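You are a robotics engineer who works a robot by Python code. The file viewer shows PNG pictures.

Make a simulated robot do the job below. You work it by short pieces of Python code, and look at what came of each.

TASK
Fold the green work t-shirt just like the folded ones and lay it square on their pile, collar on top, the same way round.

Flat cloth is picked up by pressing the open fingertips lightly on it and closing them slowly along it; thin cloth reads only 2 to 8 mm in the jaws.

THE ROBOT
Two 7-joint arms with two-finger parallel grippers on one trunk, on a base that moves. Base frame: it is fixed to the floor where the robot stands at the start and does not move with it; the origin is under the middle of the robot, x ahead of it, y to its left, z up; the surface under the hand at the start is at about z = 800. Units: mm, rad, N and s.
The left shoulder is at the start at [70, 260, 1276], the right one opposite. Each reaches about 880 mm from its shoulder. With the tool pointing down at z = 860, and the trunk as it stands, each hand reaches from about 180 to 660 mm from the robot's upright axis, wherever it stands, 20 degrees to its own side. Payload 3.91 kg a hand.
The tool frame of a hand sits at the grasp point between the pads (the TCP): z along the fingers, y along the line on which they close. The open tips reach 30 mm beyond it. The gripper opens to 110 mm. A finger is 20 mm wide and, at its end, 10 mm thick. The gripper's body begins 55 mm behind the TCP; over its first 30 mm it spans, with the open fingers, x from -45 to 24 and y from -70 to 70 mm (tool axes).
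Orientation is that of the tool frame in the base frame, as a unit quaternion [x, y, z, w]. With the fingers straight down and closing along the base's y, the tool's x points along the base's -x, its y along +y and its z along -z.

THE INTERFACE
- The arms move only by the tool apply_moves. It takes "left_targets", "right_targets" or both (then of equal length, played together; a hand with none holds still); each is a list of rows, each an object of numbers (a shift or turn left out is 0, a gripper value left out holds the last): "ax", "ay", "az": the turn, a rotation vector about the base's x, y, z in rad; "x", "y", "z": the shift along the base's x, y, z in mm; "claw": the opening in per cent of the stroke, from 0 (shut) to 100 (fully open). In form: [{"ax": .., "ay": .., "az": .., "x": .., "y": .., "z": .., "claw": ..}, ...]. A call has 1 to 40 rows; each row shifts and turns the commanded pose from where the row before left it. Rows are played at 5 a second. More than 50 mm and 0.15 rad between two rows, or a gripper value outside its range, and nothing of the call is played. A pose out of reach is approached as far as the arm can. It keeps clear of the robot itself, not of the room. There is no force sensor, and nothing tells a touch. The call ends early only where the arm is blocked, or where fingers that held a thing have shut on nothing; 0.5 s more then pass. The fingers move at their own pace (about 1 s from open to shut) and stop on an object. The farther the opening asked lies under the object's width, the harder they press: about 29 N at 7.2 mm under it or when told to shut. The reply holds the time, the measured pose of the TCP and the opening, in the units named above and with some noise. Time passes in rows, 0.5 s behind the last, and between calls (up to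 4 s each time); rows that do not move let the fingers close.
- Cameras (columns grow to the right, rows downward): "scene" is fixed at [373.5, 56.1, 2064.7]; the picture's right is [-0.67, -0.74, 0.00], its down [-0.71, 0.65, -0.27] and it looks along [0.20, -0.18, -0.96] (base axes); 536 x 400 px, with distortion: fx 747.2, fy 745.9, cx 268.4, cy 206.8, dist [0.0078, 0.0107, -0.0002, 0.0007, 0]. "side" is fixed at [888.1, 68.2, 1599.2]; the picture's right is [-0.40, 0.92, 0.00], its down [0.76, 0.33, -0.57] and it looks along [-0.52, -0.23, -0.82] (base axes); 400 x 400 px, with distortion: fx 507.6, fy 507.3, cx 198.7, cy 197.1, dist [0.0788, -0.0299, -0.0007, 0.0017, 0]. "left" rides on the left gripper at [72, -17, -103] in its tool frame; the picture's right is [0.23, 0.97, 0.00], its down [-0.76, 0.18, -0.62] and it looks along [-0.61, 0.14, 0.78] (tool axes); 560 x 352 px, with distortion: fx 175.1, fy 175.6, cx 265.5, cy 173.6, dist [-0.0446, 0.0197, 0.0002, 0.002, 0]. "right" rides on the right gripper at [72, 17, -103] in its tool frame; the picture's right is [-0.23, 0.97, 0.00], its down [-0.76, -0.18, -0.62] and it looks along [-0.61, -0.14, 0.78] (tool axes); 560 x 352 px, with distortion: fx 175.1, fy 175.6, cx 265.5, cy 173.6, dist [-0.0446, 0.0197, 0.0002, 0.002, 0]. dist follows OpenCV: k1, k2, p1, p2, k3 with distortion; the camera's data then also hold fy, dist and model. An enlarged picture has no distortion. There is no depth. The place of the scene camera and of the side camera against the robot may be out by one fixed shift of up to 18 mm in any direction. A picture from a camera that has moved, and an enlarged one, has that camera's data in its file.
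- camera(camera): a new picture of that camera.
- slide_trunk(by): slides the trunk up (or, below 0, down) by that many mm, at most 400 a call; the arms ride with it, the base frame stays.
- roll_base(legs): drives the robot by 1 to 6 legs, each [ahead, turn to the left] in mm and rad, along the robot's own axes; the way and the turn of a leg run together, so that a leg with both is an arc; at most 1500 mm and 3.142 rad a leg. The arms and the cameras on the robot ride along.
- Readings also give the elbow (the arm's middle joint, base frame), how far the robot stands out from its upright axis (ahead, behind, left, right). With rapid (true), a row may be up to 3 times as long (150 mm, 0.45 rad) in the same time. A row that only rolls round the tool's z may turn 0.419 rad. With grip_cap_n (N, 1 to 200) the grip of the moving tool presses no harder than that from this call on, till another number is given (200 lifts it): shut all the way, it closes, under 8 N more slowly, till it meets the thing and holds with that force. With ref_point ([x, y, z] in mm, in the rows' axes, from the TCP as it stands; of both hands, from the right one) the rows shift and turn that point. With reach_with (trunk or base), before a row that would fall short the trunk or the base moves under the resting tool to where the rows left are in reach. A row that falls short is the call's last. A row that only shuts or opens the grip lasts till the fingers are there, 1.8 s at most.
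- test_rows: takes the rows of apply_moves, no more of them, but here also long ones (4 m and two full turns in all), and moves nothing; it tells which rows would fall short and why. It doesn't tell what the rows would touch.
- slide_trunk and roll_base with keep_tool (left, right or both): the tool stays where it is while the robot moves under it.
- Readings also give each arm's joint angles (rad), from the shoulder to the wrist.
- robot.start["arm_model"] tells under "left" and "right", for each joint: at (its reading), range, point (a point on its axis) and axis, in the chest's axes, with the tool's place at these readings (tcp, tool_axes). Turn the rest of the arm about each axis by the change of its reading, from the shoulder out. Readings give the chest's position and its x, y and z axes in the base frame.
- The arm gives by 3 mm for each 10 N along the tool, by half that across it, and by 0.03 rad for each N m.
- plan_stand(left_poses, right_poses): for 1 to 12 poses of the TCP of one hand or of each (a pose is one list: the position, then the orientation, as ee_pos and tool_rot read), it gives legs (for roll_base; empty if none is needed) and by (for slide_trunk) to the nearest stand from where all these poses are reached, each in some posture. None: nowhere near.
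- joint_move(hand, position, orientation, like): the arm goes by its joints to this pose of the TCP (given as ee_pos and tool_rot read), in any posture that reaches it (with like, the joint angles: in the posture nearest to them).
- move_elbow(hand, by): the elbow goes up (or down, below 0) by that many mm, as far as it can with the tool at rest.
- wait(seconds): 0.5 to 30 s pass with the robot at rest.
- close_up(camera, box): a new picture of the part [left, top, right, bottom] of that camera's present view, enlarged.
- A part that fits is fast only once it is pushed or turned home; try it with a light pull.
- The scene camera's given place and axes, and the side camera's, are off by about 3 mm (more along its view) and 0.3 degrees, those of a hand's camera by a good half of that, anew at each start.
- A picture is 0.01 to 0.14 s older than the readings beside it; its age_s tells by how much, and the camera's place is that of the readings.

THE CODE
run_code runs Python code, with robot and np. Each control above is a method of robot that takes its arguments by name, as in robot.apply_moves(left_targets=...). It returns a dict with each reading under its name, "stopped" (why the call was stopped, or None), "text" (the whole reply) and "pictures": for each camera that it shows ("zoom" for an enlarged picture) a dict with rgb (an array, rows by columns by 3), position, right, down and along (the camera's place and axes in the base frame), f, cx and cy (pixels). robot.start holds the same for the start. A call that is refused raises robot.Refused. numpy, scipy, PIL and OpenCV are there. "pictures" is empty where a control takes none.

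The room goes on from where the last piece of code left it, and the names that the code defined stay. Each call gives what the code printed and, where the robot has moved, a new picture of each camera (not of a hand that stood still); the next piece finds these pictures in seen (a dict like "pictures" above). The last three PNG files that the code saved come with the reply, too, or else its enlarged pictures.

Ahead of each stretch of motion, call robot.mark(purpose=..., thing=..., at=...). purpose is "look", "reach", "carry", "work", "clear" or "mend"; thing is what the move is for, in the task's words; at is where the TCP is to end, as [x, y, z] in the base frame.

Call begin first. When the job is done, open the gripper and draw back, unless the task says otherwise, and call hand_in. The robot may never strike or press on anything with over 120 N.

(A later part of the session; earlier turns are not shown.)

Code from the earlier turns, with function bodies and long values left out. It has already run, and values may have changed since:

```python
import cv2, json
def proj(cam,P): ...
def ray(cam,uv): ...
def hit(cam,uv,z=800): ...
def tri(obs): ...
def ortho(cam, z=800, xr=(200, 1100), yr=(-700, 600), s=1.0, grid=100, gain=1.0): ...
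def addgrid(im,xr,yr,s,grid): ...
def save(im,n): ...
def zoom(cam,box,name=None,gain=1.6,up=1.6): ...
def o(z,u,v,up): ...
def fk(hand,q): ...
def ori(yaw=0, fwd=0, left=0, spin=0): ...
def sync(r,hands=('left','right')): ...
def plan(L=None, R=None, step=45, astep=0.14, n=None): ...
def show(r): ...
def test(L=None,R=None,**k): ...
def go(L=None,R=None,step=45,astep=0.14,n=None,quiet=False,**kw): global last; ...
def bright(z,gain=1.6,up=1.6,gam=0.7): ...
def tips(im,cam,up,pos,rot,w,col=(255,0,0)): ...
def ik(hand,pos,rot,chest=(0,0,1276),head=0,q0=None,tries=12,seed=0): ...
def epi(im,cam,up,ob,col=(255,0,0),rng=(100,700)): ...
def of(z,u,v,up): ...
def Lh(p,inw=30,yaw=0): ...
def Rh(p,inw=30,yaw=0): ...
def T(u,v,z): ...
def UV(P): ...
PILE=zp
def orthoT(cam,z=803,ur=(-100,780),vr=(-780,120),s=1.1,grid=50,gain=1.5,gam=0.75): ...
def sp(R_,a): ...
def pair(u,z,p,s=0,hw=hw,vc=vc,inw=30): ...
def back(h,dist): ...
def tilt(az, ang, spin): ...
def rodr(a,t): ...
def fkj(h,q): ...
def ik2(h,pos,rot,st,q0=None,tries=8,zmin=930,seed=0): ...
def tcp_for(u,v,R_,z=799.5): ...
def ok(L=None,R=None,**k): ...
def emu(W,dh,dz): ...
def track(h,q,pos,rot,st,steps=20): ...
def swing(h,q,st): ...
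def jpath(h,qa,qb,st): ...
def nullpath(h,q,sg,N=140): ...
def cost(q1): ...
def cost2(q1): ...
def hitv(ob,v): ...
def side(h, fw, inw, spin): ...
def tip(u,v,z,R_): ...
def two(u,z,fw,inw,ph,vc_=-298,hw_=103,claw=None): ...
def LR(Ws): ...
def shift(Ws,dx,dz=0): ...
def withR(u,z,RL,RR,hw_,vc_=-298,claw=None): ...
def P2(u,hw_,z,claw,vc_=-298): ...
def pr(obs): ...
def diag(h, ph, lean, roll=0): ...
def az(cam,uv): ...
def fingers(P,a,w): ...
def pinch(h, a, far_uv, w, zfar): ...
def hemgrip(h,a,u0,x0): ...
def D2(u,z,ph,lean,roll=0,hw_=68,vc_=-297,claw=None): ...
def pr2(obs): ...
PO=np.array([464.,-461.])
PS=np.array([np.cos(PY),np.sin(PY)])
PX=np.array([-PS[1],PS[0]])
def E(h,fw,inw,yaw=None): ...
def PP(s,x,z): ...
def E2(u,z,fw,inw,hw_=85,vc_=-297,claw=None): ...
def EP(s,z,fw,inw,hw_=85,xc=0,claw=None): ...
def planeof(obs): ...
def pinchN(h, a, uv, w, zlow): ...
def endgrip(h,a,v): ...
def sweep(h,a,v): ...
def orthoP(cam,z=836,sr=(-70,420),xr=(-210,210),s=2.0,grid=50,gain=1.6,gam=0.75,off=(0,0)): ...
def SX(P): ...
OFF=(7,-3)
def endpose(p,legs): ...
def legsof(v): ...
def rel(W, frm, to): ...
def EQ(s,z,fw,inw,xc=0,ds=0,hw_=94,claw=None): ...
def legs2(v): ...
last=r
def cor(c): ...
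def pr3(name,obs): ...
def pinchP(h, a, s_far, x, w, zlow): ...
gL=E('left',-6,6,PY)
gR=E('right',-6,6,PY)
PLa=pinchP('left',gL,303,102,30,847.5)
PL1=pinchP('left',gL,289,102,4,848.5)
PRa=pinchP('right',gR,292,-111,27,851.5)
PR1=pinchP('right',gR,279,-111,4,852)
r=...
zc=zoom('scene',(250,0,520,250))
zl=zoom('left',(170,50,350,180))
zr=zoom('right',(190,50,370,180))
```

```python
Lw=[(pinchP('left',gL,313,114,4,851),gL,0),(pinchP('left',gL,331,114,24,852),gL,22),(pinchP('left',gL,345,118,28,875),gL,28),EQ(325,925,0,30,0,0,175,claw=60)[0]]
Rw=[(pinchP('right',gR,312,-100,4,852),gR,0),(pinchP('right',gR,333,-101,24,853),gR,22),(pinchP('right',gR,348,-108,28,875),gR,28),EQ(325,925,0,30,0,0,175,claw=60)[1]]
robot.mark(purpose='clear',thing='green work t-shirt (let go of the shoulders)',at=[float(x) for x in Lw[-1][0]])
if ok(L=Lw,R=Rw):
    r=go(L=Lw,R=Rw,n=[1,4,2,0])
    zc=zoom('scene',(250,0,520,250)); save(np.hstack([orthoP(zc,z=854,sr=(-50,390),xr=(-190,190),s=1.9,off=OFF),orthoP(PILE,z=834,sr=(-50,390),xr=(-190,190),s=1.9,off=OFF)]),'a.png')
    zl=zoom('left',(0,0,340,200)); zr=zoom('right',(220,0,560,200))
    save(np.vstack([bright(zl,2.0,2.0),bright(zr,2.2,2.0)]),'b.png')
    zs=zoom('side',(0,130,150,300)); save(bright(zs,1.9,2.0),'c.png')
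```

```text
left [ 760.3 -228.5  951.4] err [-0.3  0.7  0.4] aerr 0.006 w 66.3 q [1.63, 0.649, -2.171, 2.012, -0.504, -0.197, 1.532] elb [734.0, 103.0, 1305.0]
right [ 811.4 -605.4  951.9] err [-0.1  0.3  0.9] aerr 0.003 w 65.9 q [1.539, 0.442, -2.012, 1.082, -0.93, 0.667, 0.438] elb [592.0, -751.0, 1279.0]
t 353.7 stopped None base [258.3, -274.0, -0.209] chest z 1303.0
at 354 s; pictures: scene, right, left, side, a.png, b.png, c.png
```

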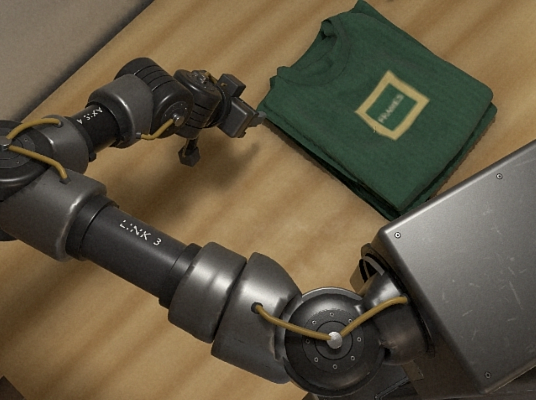

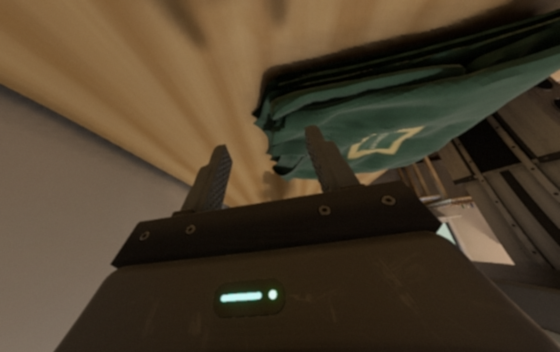

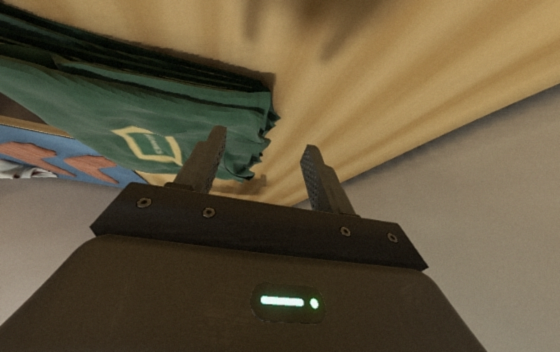

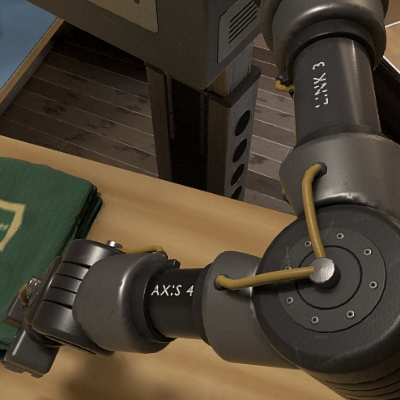

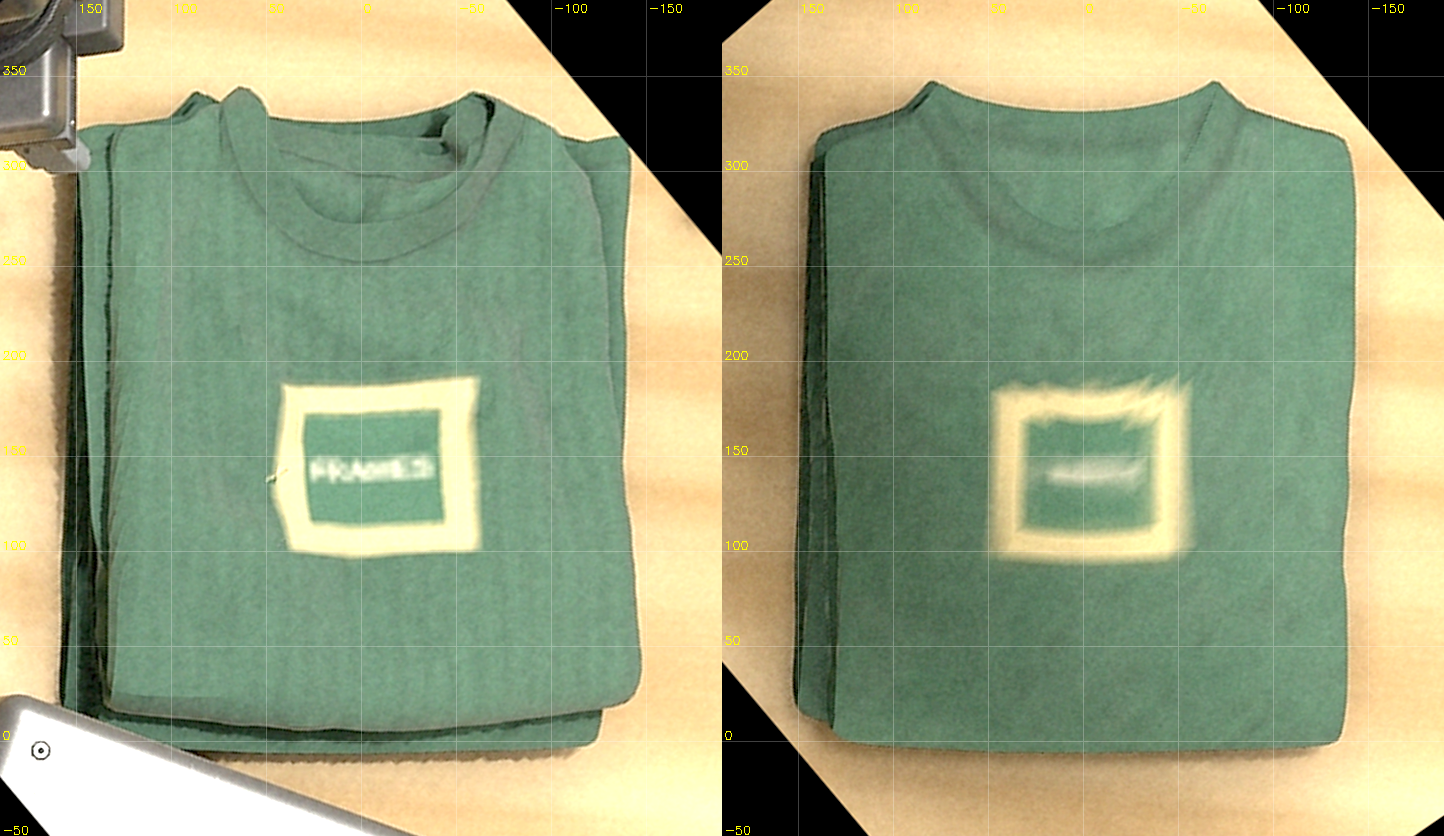

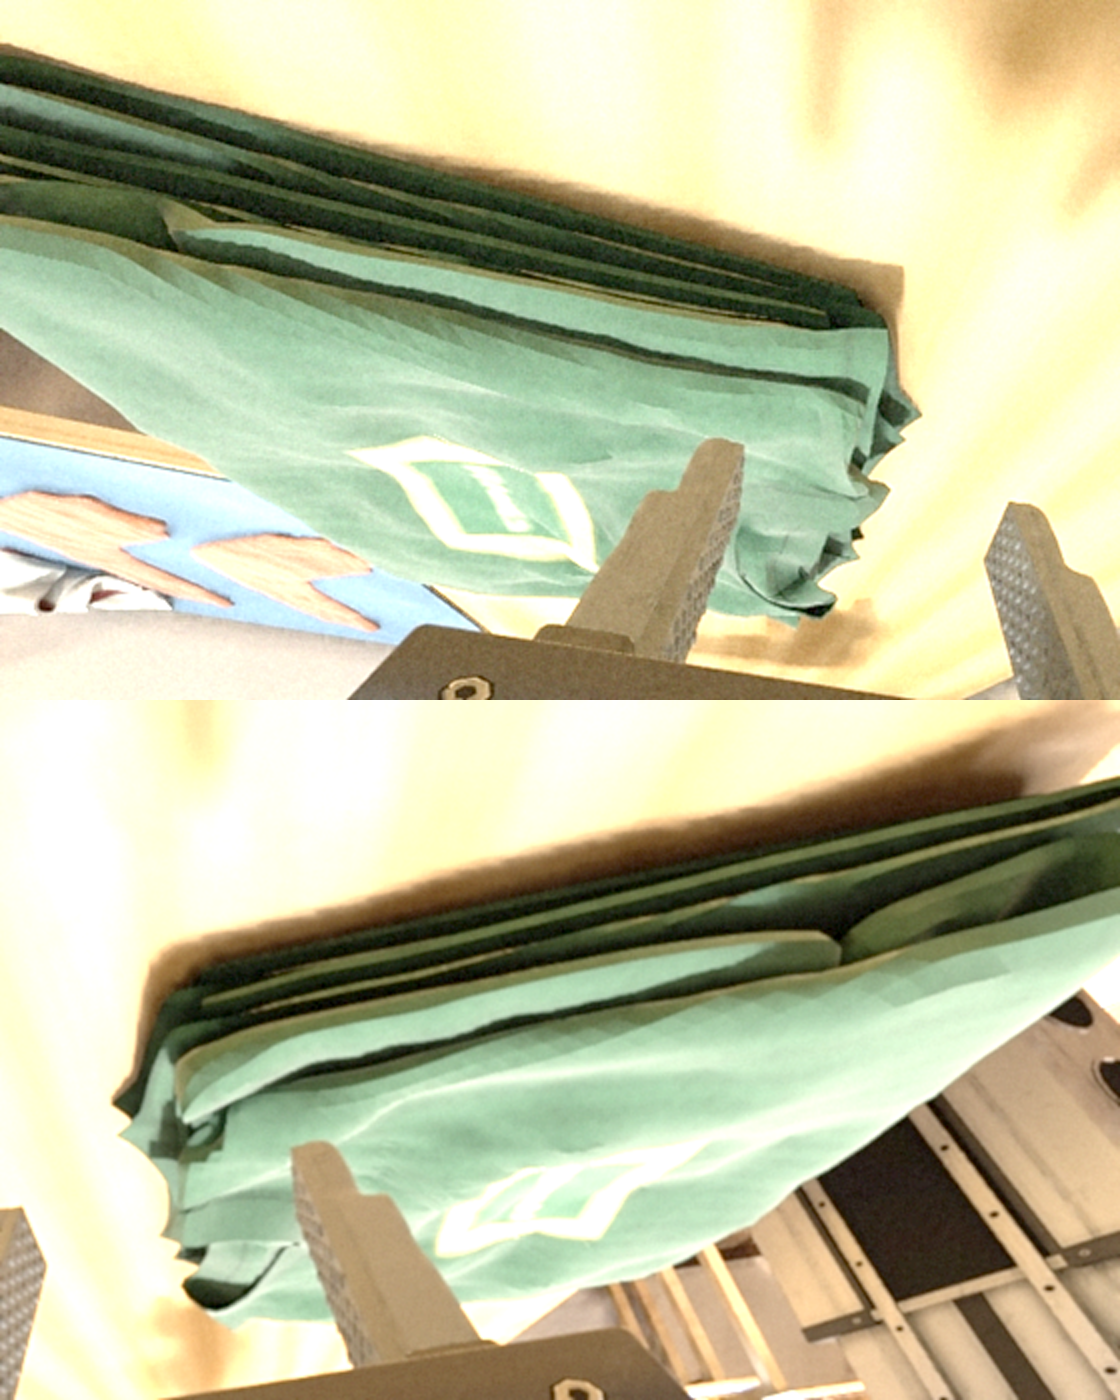

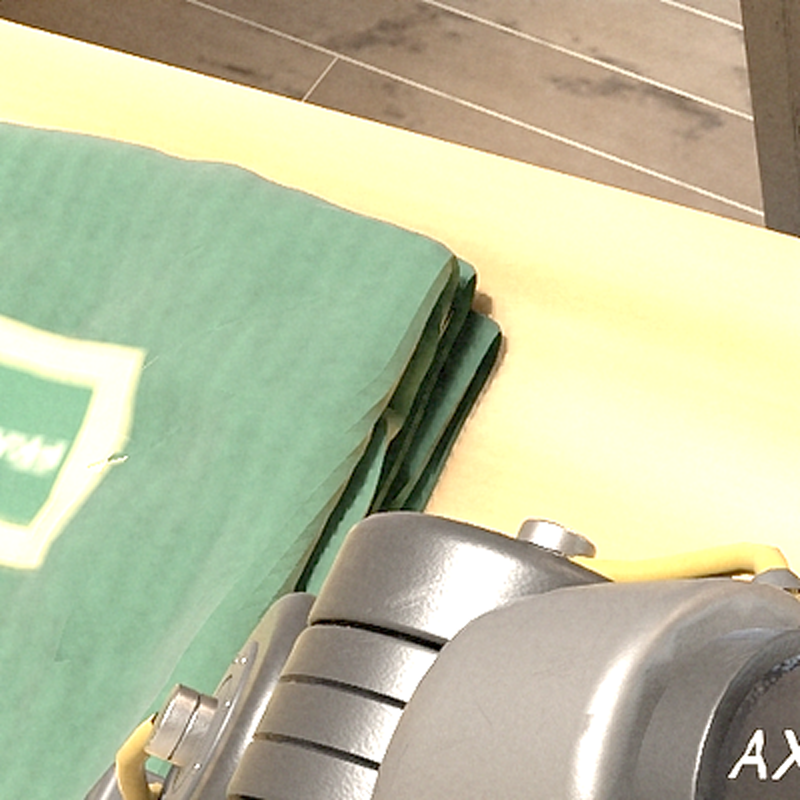

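```python
zc=zoom('scene',(250,0,520,250)); ZC=cor(zc)
save(bright(zc,1.7,2.3),'a.png')
zl=zoom('left',(0,40,300,200)); zr=zoom('right',(240,40,560,200))
save(bright(zl,2.0,2.2),'b.png'); save(bright(zr,2.2,2.2),'c.png')
```

```text
at 354 s; pictures: a.png, b.png, c.png
```

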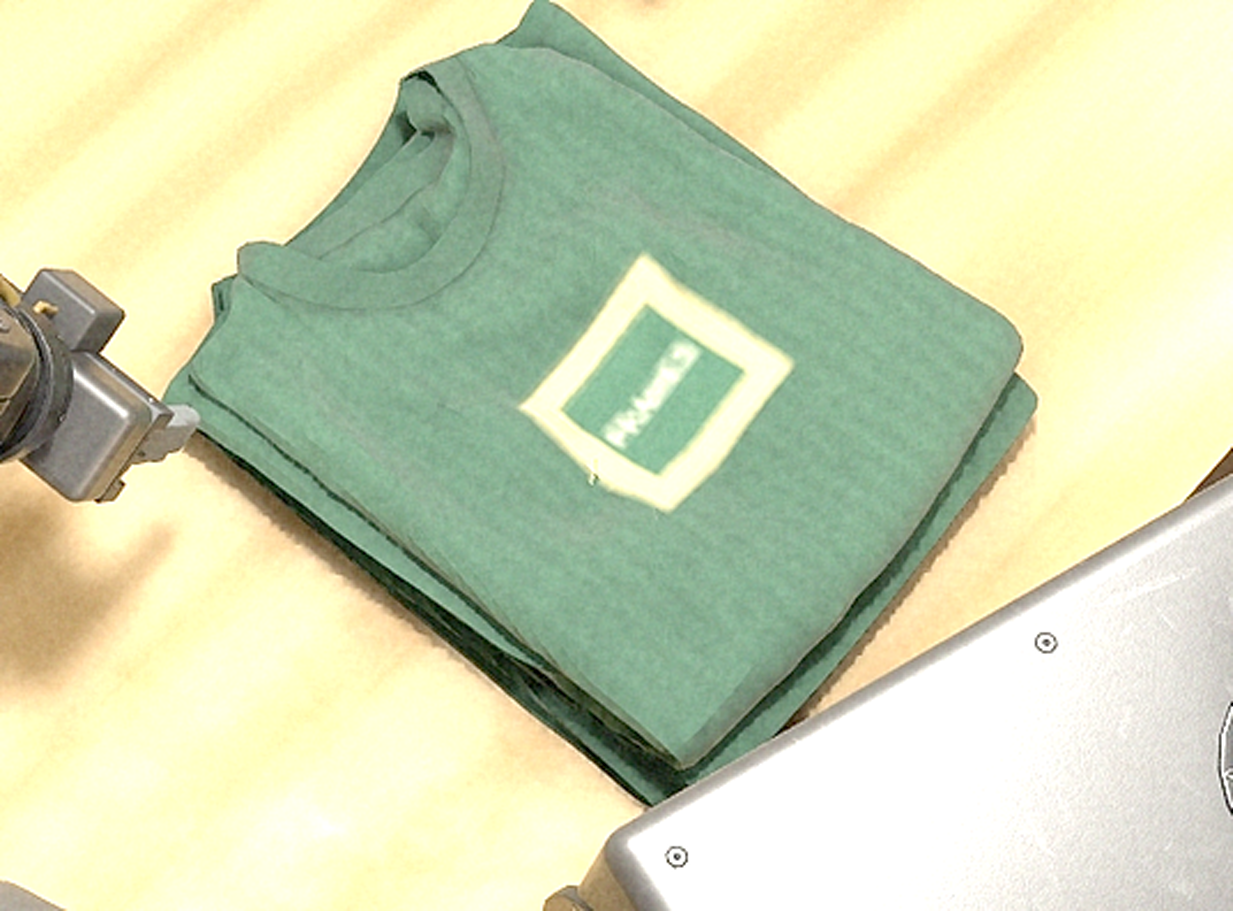

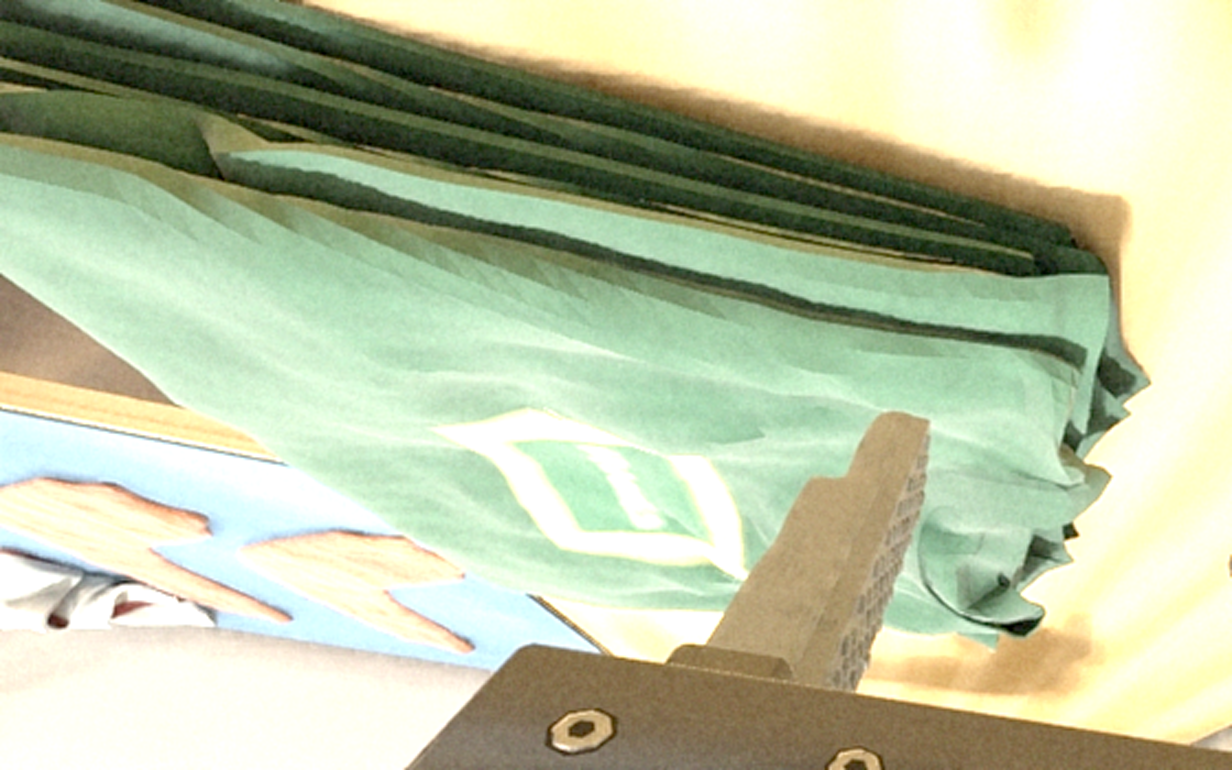

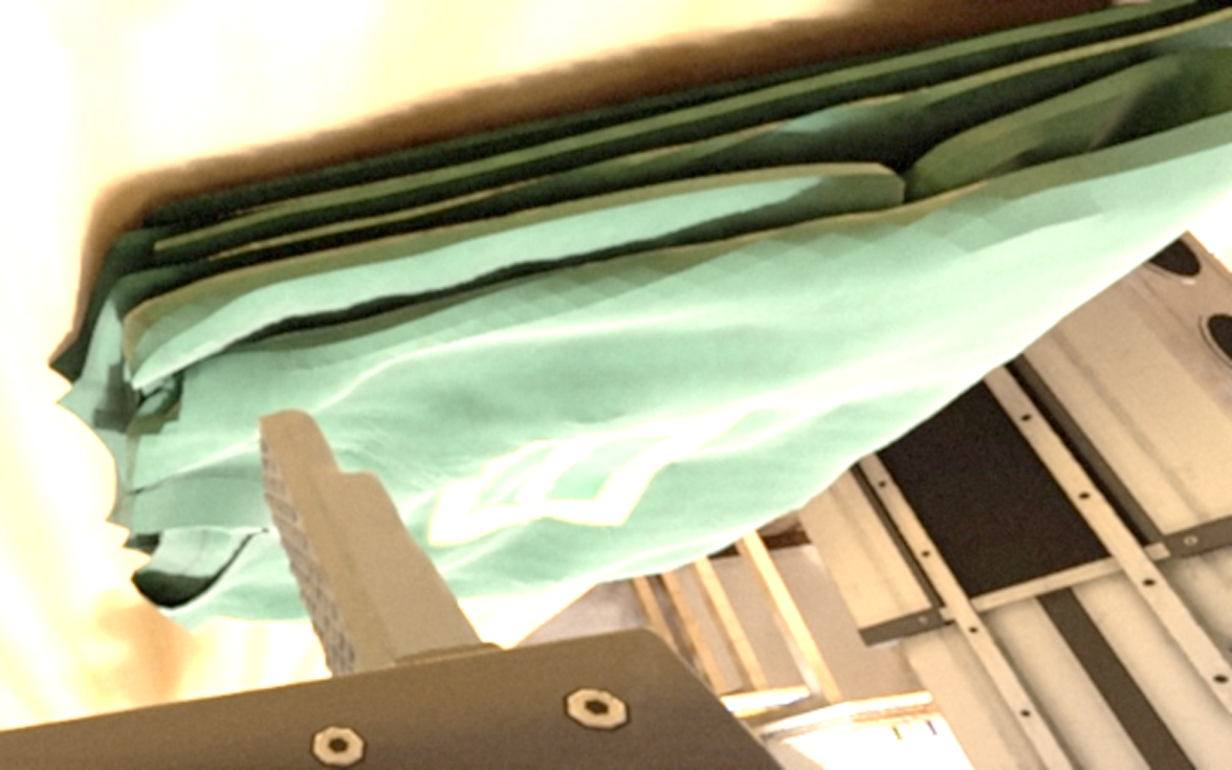

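```python
pr3('print near-left',[o(ZC,667,511,2.3),o(zl,432,429,2.2)])
pr3('print near-right',[o(ZC,795,364,2.3),o(zl,562,548,2.2)])
pr3('print far-left',[o(ZC,520,406,2.3),o(zl,708,457,2.2)])
pr3('print far-right',[o(ZC,644,252,2.3),o(zl,747,582,2.2)])
pr3('print left mark',[o(ZC,595,476,2.3),o(zl,530,408,2.2)])
pr3('L shoulder corner',[o(ZC,188,374,2.3),o(zl,1083,373,2.2)])
pr3('L hem corner',[o(ZC,163,398,2.3),o(zl,1110,276,2.2)])
pr3('L collar pt',[o(ZC,243,246,2.3),o(zl,1108,476,2.2)])
pr3('R collar pt',[o(ZC,422,72,2.3),o(zl,1043,615,2.2)])
pr3('R hem corner',[o(ZC,540,0,2.3),o(zr,125,320,2.2)])
pr3('pile collar L',[o(ZC,222,282,2.3),o(zl,1130,414,2.2)])
zs=zoom('side',(0,130,150,300)); ZS=cor(zs)
pr3('L fold corner',[o(ZC,682,765,2.3),o(ZS,455,258,2.0)])
pr3('pile near-left',[o(ZC,682,787,2.3),o(ZS,476,268,2.0)])
pr3('print near-left (side)',[o(ZC,667,511,2.3),o(ZS,146,349,2.0)])
save(np.hstack([orthoP(zc,z=868,sr=(-50,390),xr=(-190,190),s=1.9,off=OFF),orthoP(PILE,z=836,sr=(-50,390),xr=(-190,190),s=1.9,off=OFF)]),'a.png')
```

```text
print near-left [99.6 45.1] 873.4 [0.7, 0.7]
print near-right [ 99.  -53.3] 873.7 [1.4, 1.4]
print far-left [188.6  41.6] 860.1 [2.2, 2.2]
print far-right [187.9 -51.2] 876.2 [0.2, 0.2]
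print left mark [134.9  51.9] 863.5 [2.9, 2.9]
L shoulder corner [321.8 130.6] 855.7 [1.8, 1.8]
L hem corner [328.  139.6] 826.1 [1.6, 1.6]
L collar pt [346.7  57.5] 843.2 [0.1, 0.1]
R collar pt [336.9 -66.2] 859.5 [2.2, 2.2]
R hem corner [ 316.4 -140.3] 849.9 [1.0, 1.0]
pile collar L [349.9  70.4] 820.2 [0.6, 0.6]
L fold corner [ 19.2 135.9] 853.3 [3.3, 3.3]
pile near-left [ 13.3 140. ] 840.3 [3.2, 3.2]
print near-left (side) [98.4 48.6] 869.0 [4.4, 4.4]
at 354 s; pictures: a.png
```

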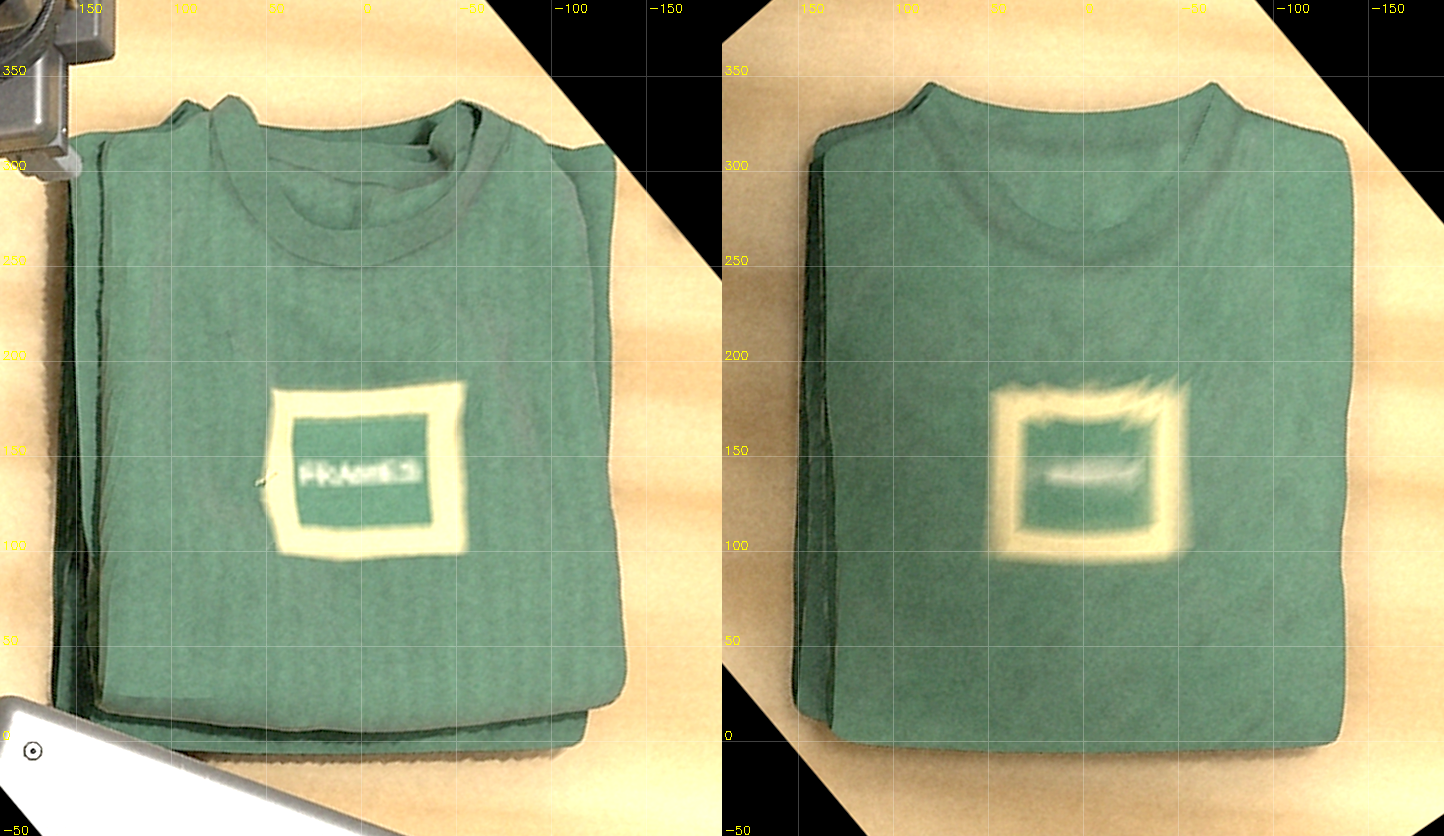

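```python
def avg(cam,box,n=3):
    zs_=[zoom(cam,box) for _ in range(n)]; d=dict(zs_[0]); d['rgb']=np.mean([z['rgb'].astype(np.float32) for z in zs_],0).astype(np.float32); return d
def ofl(cam,z,sr,xr,s):
    ss=np.arange(sr[1],sr[0],-1/s); xs=np.arange(xr[1],xr[0],-1/s); X,S=np.meshgrid(xs,ss); XY=PO+S[...,None]*PS+X[...,None]*PX
    uv=proj(cam,np.concatenate([XY,np.full(S.shape+(1,),float(z))],-1)); uv=np.nan_to_num(uv,nan=-10).clip(-1e4,1e4).astype(np.float32)
    g=cam['hp']; return cv2.remap(g,uv[...,0],uv[...,1],cv2.INTER_LINEAR,borderValue=float('nan'))
def prep(c,sig):
    g=np.log(c['rgb'][...,1]+2.0).astype(np.float32); c['hp']=cv2.GaussianBlur(g,(0,0),sig); return c
Sc=prep(cor(avg('scene',(265,0,505,225),4)),0.7); Lc=prep(avg('left',(0,40,260,200),4),0.7); Rc=prep(avg('right',(260,40,560,190),4),0.7); Dc=prep(cor(avg('side',(0,140,110,290),4)),0.7)
sr,xr,s=(0,340),(-145,145),1.0
def hp(a):
    m=np.isfinite(a); b=np.where(m,a,0).astype(np.float32); w=m.astype(np.float32)
    f=lambda sg:cv2.GaussianBlur(b,(0,0),sg)/np.maximum(cv2.GaussianBlur(w,(0,0),sg),1e-3)
    return np.clip(np.where(m,f(1.0)-f(4),0),-0.025,0.025).astype(np.float32)
def ncc(a,b,sg=9):
    G=lambda q:cv2.GaussianBlur(q,(0,0),sg); return G(a*b)/np.sqrt(G(a*a)*G(b*b)+1e-11)
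Z=np.arange(842,892,1.5); vol=[]
for z in Z:
    a=hp(ofl(Sc,z,sr,xr,s)); vol.append(sum(ncc(a,hp(ofl(c,z,sr,xr,s))) for c in (Lc,Rc,Dc)))
vol=np.array(vol); Hm=Z[vol.argmax(0)]; Cf=vol.max(0)
print('x:  ',list(range(120,-121,-30)))
for sv in range(315,10,-25): print(sv,[ (int(Hm[340-sv,145-x]) if Cf[340-sv,145-x]>0.55 else 0) for x in range(120,-121,-30)])
im=cv2.applyColorMap(np.clip((Hm-842)/50*255,0,255).astype(np.uint8),cv2.COLORMAP_JET)[...,::-1].copy(); im[Cf<0.45]=0
save(addgrid(cv2.resize(im,None,fx=2,fy=2,interpolation=cv2.INTER_NEAREST),sr,xr,2,50),'a.png')
```

```text
x:   [120, 90, 60, 30, 0, -30, -60, -90, -120]
315 [0, 867, 0, 888, 0, 842, 869, 0, 0]
290 [0, 0, 0, 857, 854, 0, 0, 0, 855]
265 [872, 0, 0, 0, 0, 0, 0, 0, 0]
240 [0, 0, 0, 0, 0, 0, 0, 0, 845]
215 [857, 861, 0, 0, 0, 0, 0, 0, 0]
190 [857, 890, 891, 857, 857, 0, 863, 0, 858]
165 [875, 878, 0, 858, 858, 864, 0, 0, 882]
140 [878, 0, 0, 858, 857, 861, 872, 0, 0]
115 [891, 891, 867, 864, 861, 869, 873, 0, 0]
90 [888, 890, 891, 866, 864, 870, 0, 875, 876]
65 [888, 0, 891, 891, 879, 0, 869, 0, 855]
40 [843, 0, 0, 891, 0, 0, 867, 0, 0]
15 [869, 870, 872, 873, 870, 0, 867, 0, 0]
at 354 s; pictures: a.png
```

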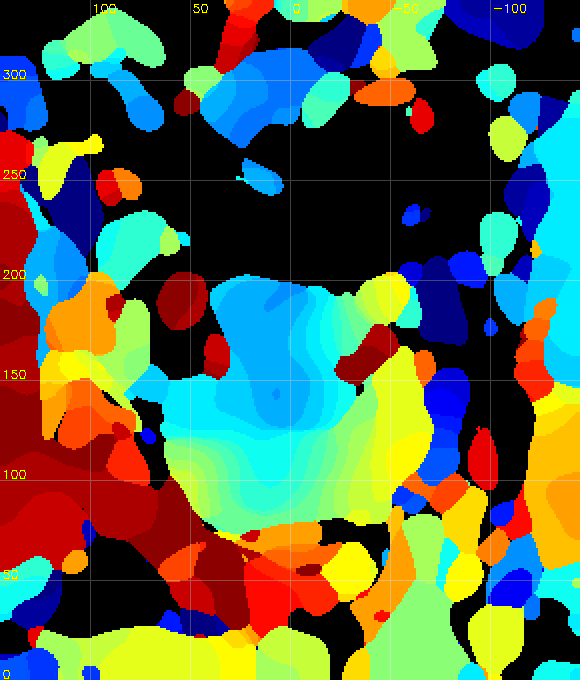

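```python
def at_s(ob,sv):
    o_,d=ray(*ob); t=(sv-(o_[:2]-PO)@PS)/(d[:2]@PS); P=o_+t*d; return SX(P)[1],round(P[2])
def at_x(ob,xv):
    o_,d=ray(*ob); t=(xv-(o_[:2]-PO)@PX)/(d[:2]@PX); P=o_+t*d; return SX(P)[0],round(P[2])
print('side skyline, if at s=25 / 35 / 45')
for p in ((5,125),(100,140),(230,165),(330,208),(420,238)): print(p,[at_s(o(ZS,*p,2.0),sv) for sv in (25,35,45)])
print('left skyline, if at s=25/35/45')
for p in ((5,278),(150,380),(270,450),(400,535)): print(p,[at_s(o(zl,*p,2.2),sv) for sv in (25,35,45)])
print('right skyline')
for p in ((1200,222),(1020,355),(860,460),(800,508),(700,560)): print(p,[at_s(o(zr,*p,2.2),sv) for sv in (25,35,45)])
print('left edge of the top half, if at x=130'); print([at_x(o(zl,*p,2.2),130) for p in ((5,140),(130,160),(350,215),(600,272),(850,322))])
print('right edge of the top half, if at x=-132'); print([at_x(o(zr,*p,2.2),-132) for p in ((1220,122),(1060,165),(900,210),(650,255),(400,320))])
z1=zoom('left',(0,0,130,150)); z2=zoom('right',(430,0,560,150)); save(np.vstack([bright(z1,2.1,1.8),bright(z2,2.3,1.8)]),'a.png')
```

```text
side skyline, if at s=25 / 35 / 45
(5, 125) [(np.float64(-39.5), 881), (np.float64(-28.4), 896), (np.float64(-17.3), 912)]
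(100, 140) [(np.float64(2.5), 886), (np.float64(12.7), 901), (np.float64(22.9), 917)]
(230, 165) [(np.float64(57.6), 890), (np.float64(66.6), 905), (np.float64(75.7), 920)]
(330, 208) [(np.float64(95.3), 877), (np.float64(103.5), 892), (np.float64(111.7), 908)]
(420, 238) [(np.float64(130.8), 871), (np.float64(138.2), 886), (np.float64(145.7), 902)]
left skyline, if at s=25/35/45
(5, 278) [(np.float64(96.6), 879), (np.float64(104.0), 883), (np.float64(111.4), 888)]
(150, 380) [(np.float64(55.3), 881), (np.float64(64.2), 885), (np.float64(73.0), 890)]
(270, 450) [(np.float64(10.3), 878), (np.float64(20.8), 883), (np.float64(31.3), 887)]
(400, 535) [(np.float64(-63.4), 878), (np.float64(-50.3), 883), (np.float64(-37.2), 887)]
right skyline
(1200, 222) [(np.float64(-108.9), 873), (np.float64(-115.8), 878), (np.float64(-122.7), 883)]
(1020, 355) [(np.float64(-58.9), 877), (np.float64(-67.6), 881), (np.float64(-76.3), 886)]
(860, 460) [(np.float64(7.7), 876), (np.float64(-3.3), 881), (np.float64(-14.4), 885)]
(800, 508) [(np.float64(45.0), 879), (np.float64(32.6), 884), (np.float64(20.2), 888)]
(700, 560) [(np.float64(120.1), 873), (np.float64(105.0), 878), (np.float64(90.0), 883)]
left edge of the top half, if at x=130
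[(np.float64(47.6), 860), (np.float64(73.1), 857), (np.float64(124.1), 859), (np.float64(186.2), 859), (np.float64(253.6), 857)]
right edge of the top half, if at x=-132
[(np.float64(38.0), 861), (np.float64(73.3), 863), (np.float64(110.8), 866), (np.float64(169.8), 862), (np.float64(237.5), 865)]
at 354 s; pictures: a.png
```

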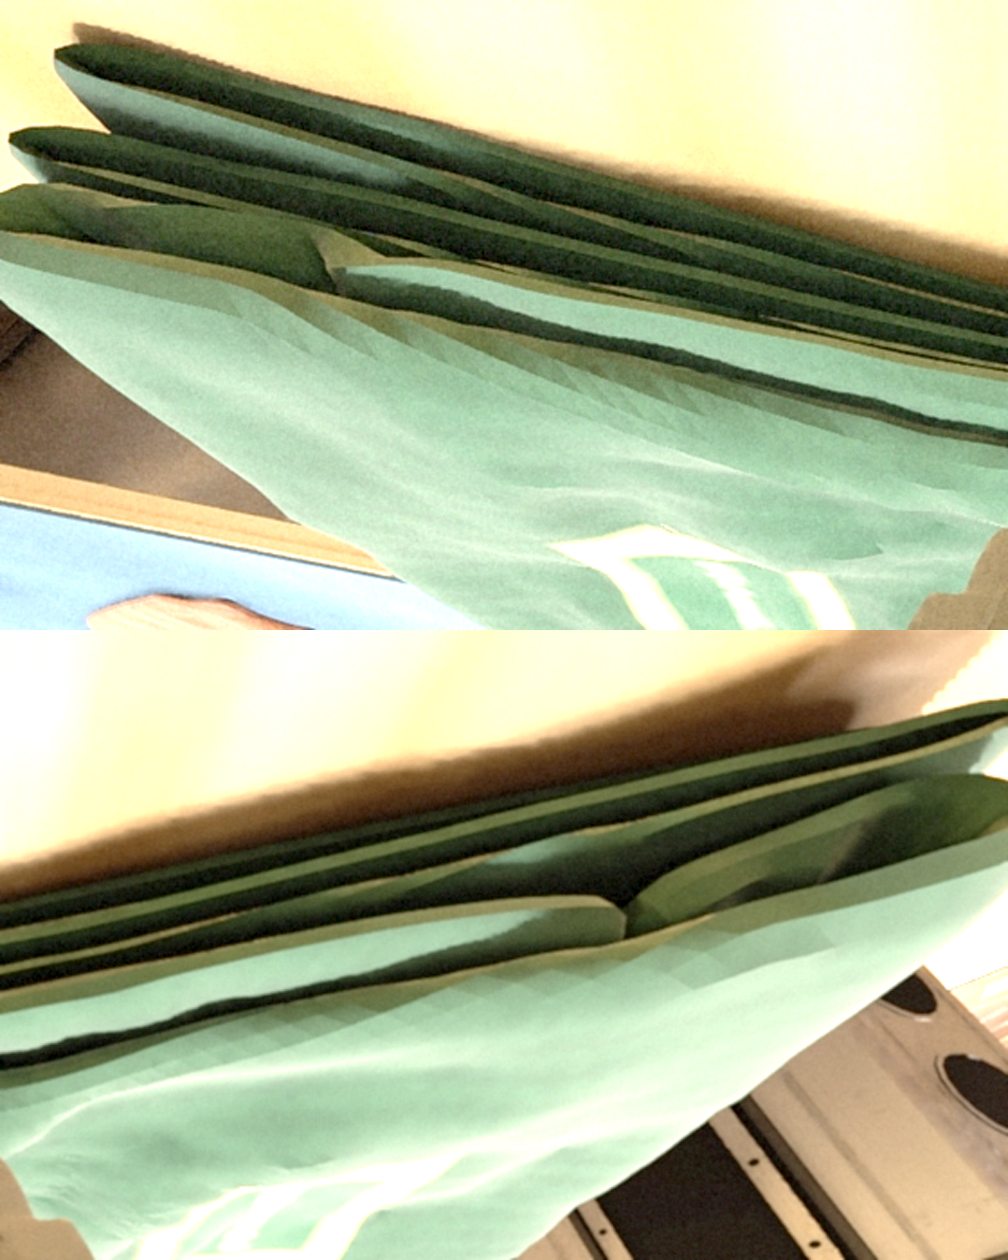

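```python
PAT=[EQ(72,905,0,8,-2,0,62,claw=48),EQ(72,857,0,8,-2,0,62,claw=48),(( None,None,None),(None,None,None)),EQ(72,900,0,10,-2,0,66,claw=52),EQ(40,965,8,25,10,0,165,claw=70)]
b0=np.array(last['robot x, y, heading']); B2_=endpose(b0,[[-190,0]])
mg=[tuple(round(float(ik2(h,w[0],w[1],(B2_[0],B2_[1],np.degrees(B2_[2]),1303),q0=last[h+'_joint angles'],tries=2,zmin=950)[0]),2) for h,w in zip(('left','right'),W)) for W in (PAT[1],PAT[4])]; print(B2_,mg)
if min(min(m) for m in mg)>0.15:
    robot.mark(purpose='work',thing='green work t-shirt (pat the fold flat on the pile)',at=[float(x) for x in PAT[1][0][0]])
    r=robot.roll_base(legs=[[-190,0]]); last=r; sync(r); show(r)
    if ok(**LR(PAT)):
        r=go(**LR(PAT[:3]),n=[0,4,3])
        zc=zoom('scene',(280,0,536,250)); save(bright(zc,1.7,2.0),'a.png')
```

```text
[ 7.24346117e+01 -2.34578465e+02 -2.09000000e-01] [(0.31, 0.42), (0.22, 0.46)]
left [ 570.1 -187.7  952.3] err [0. 0. 0.] aerr 0.000 w 66.3 q [1.628, 0.654, -2.169, 2.012, -0.499, -0.195, 1.527] elb [544.0, 145.0, 1304.0]
right [ 621.2 -564.8  952.7] err [0. 0. 0.] aerr 0.000 w 65.9 q [1.538, 0.445, -2.009, 1.089, -0.929, 0.66, 0.442] elb [404.0, -712.0, 1278.0]
t 355.7 stopped None base [70.8, -233.1, -0.203] chest z 1303.1
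left [ 527.6 -388.   886. ] err [ 0.8 -0.2 -0.7] aerr 0.004 w 52.2 q [1.529, -0.147, -2.131, 1.435, -0.887, -0.016, 1.943] elb [537.1, -151.0, 1272.0]
right [ 546.  -519.2  885.4] err [ 1.5 -0.3 -1.3] aerr 0.004 w 52.8 q [1.482, 0.421, -2.012, 1.548, -0.995, 0.03, 0.791] elb [407.0, -704.0, 1259.0]
t 358.2 stopped None base [70.9, -233.1, -0.203] chest z 1304.0
at 358 s; pictures: scene, right, left, side, a.png
```

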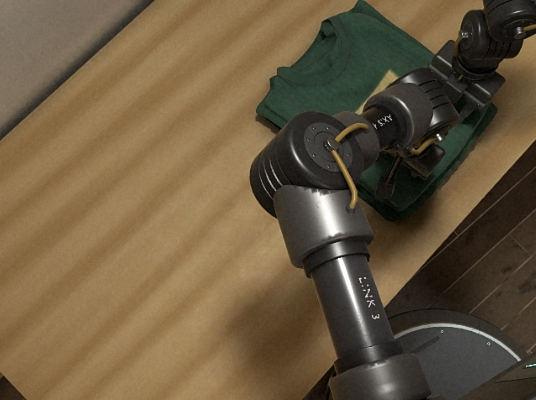

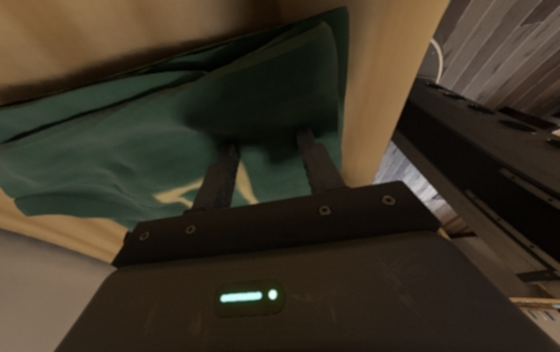

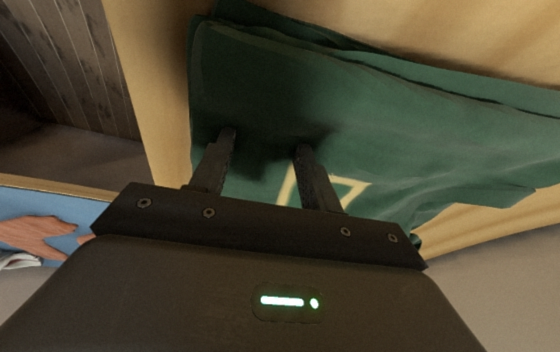

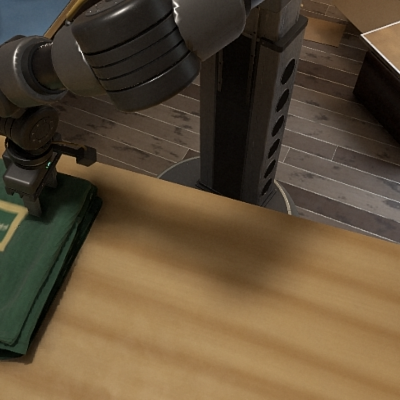

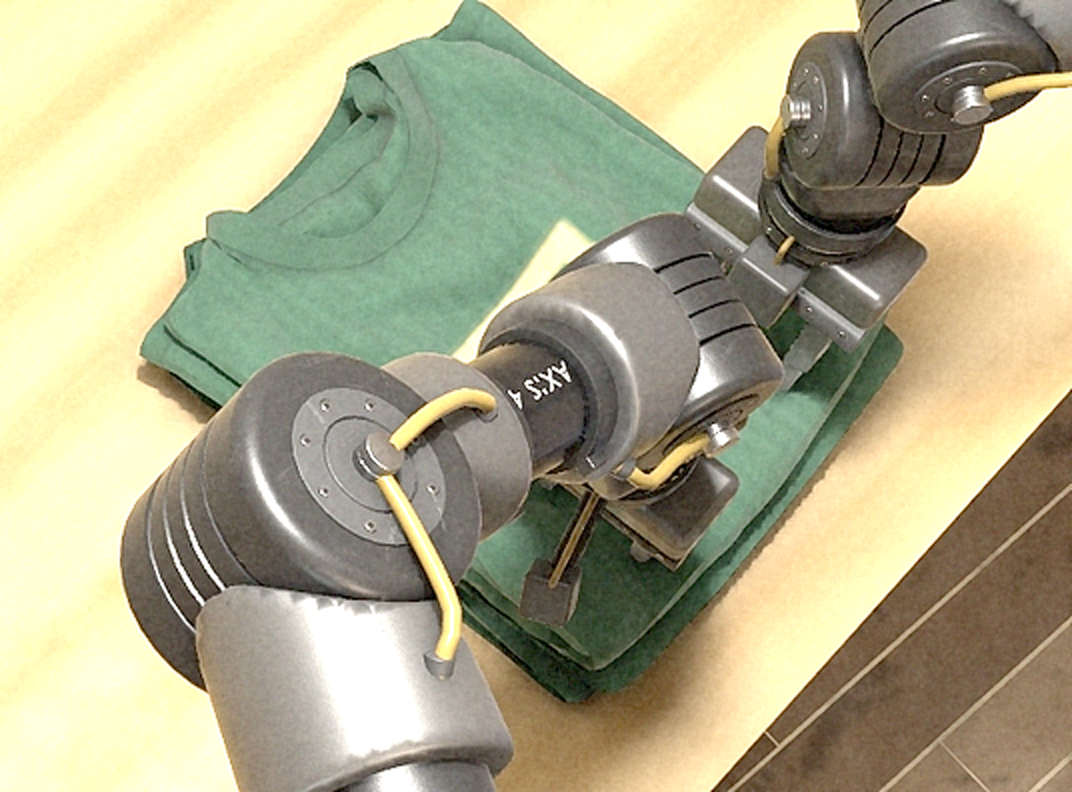

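```python
r=go(**LR([EQ(72,851.5,0,8,-2,0,62,claw=48),((None,None,None),(None,None,None))]),n=[2,2])
OUT=[EQ(72,900,0,10,-2,0,66,claw=56),EQ(10,990,10,26,30,0,190,claw=100)]
robot.mark(purpose='clear',thing='green work t-shirt (draw back from the pile)',at=[float(x) for x in OUT[-1][0][0]])
if ok(**LR(OUT)):
    r=go(**LR(OUT),n=[3,0])
zc=zoom('scene',(250,0,520,250)); ZC=cor(zc); save(bright(zc,1.7,2.3),'a.png')
zl=zoom('left',(180,0,460,190)); zr=zoom('right',(80,0,360,190))
save(np.vstack([bright(zl,2.0,2.0),bright(zr,2.1,2.0)]),'b.png')
zs=zoom('side',(0,130,220,380)); ZS=cor(zs); save(bright(zs,1.8,2.2),'c.png')
```

```text
left [ 528.2 -387.8  880.7] err [ 1.4 -0.  -0.5] aerr 0.004 w 52.2 q [1.518, -0.15, -2.136, 1.421, -0.881, -0.019, 1.936] elb [536.0, -152.0, 1268.0]
right [ 546.4 -519.1  880.2] err [ 1.9 -0.2 -1. ] aerr 0.004 w 52.8 q [1.473, 0.417, -2.014, 1.536, -0.988, 0.028, 0.782] elb [407.0, -703.0, 1256.0]
t 359.1 stopped None base [70.9, -233.1, -0.203] chest z 1304.0
left [ 439.3 -229.9 1016. ] err [ 1.3 -0.7 -0.6] aerr 0.003 w 110.0 q [1.874, 0.192, -2.257, 2.51, -0.726, -0.73, 2.314] elb [559.0, -23.0, 1398.0]
right [ 494.3 -632.7 1015.3] err [ 1.8 -0.8 -1.3] aerr 0.003 w 109.8 q [1.67, 0.979, -1.911, 1.833, -0.935, 0.302, 0.52] elb [256.0, -845.0, 1317.0]
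t 362.2 stopped None base [70.9, -233.1, -0.203] chest z 1303.9
at 362 s; pictures: scene, right, left, side, a.png, b.png, c.png
```

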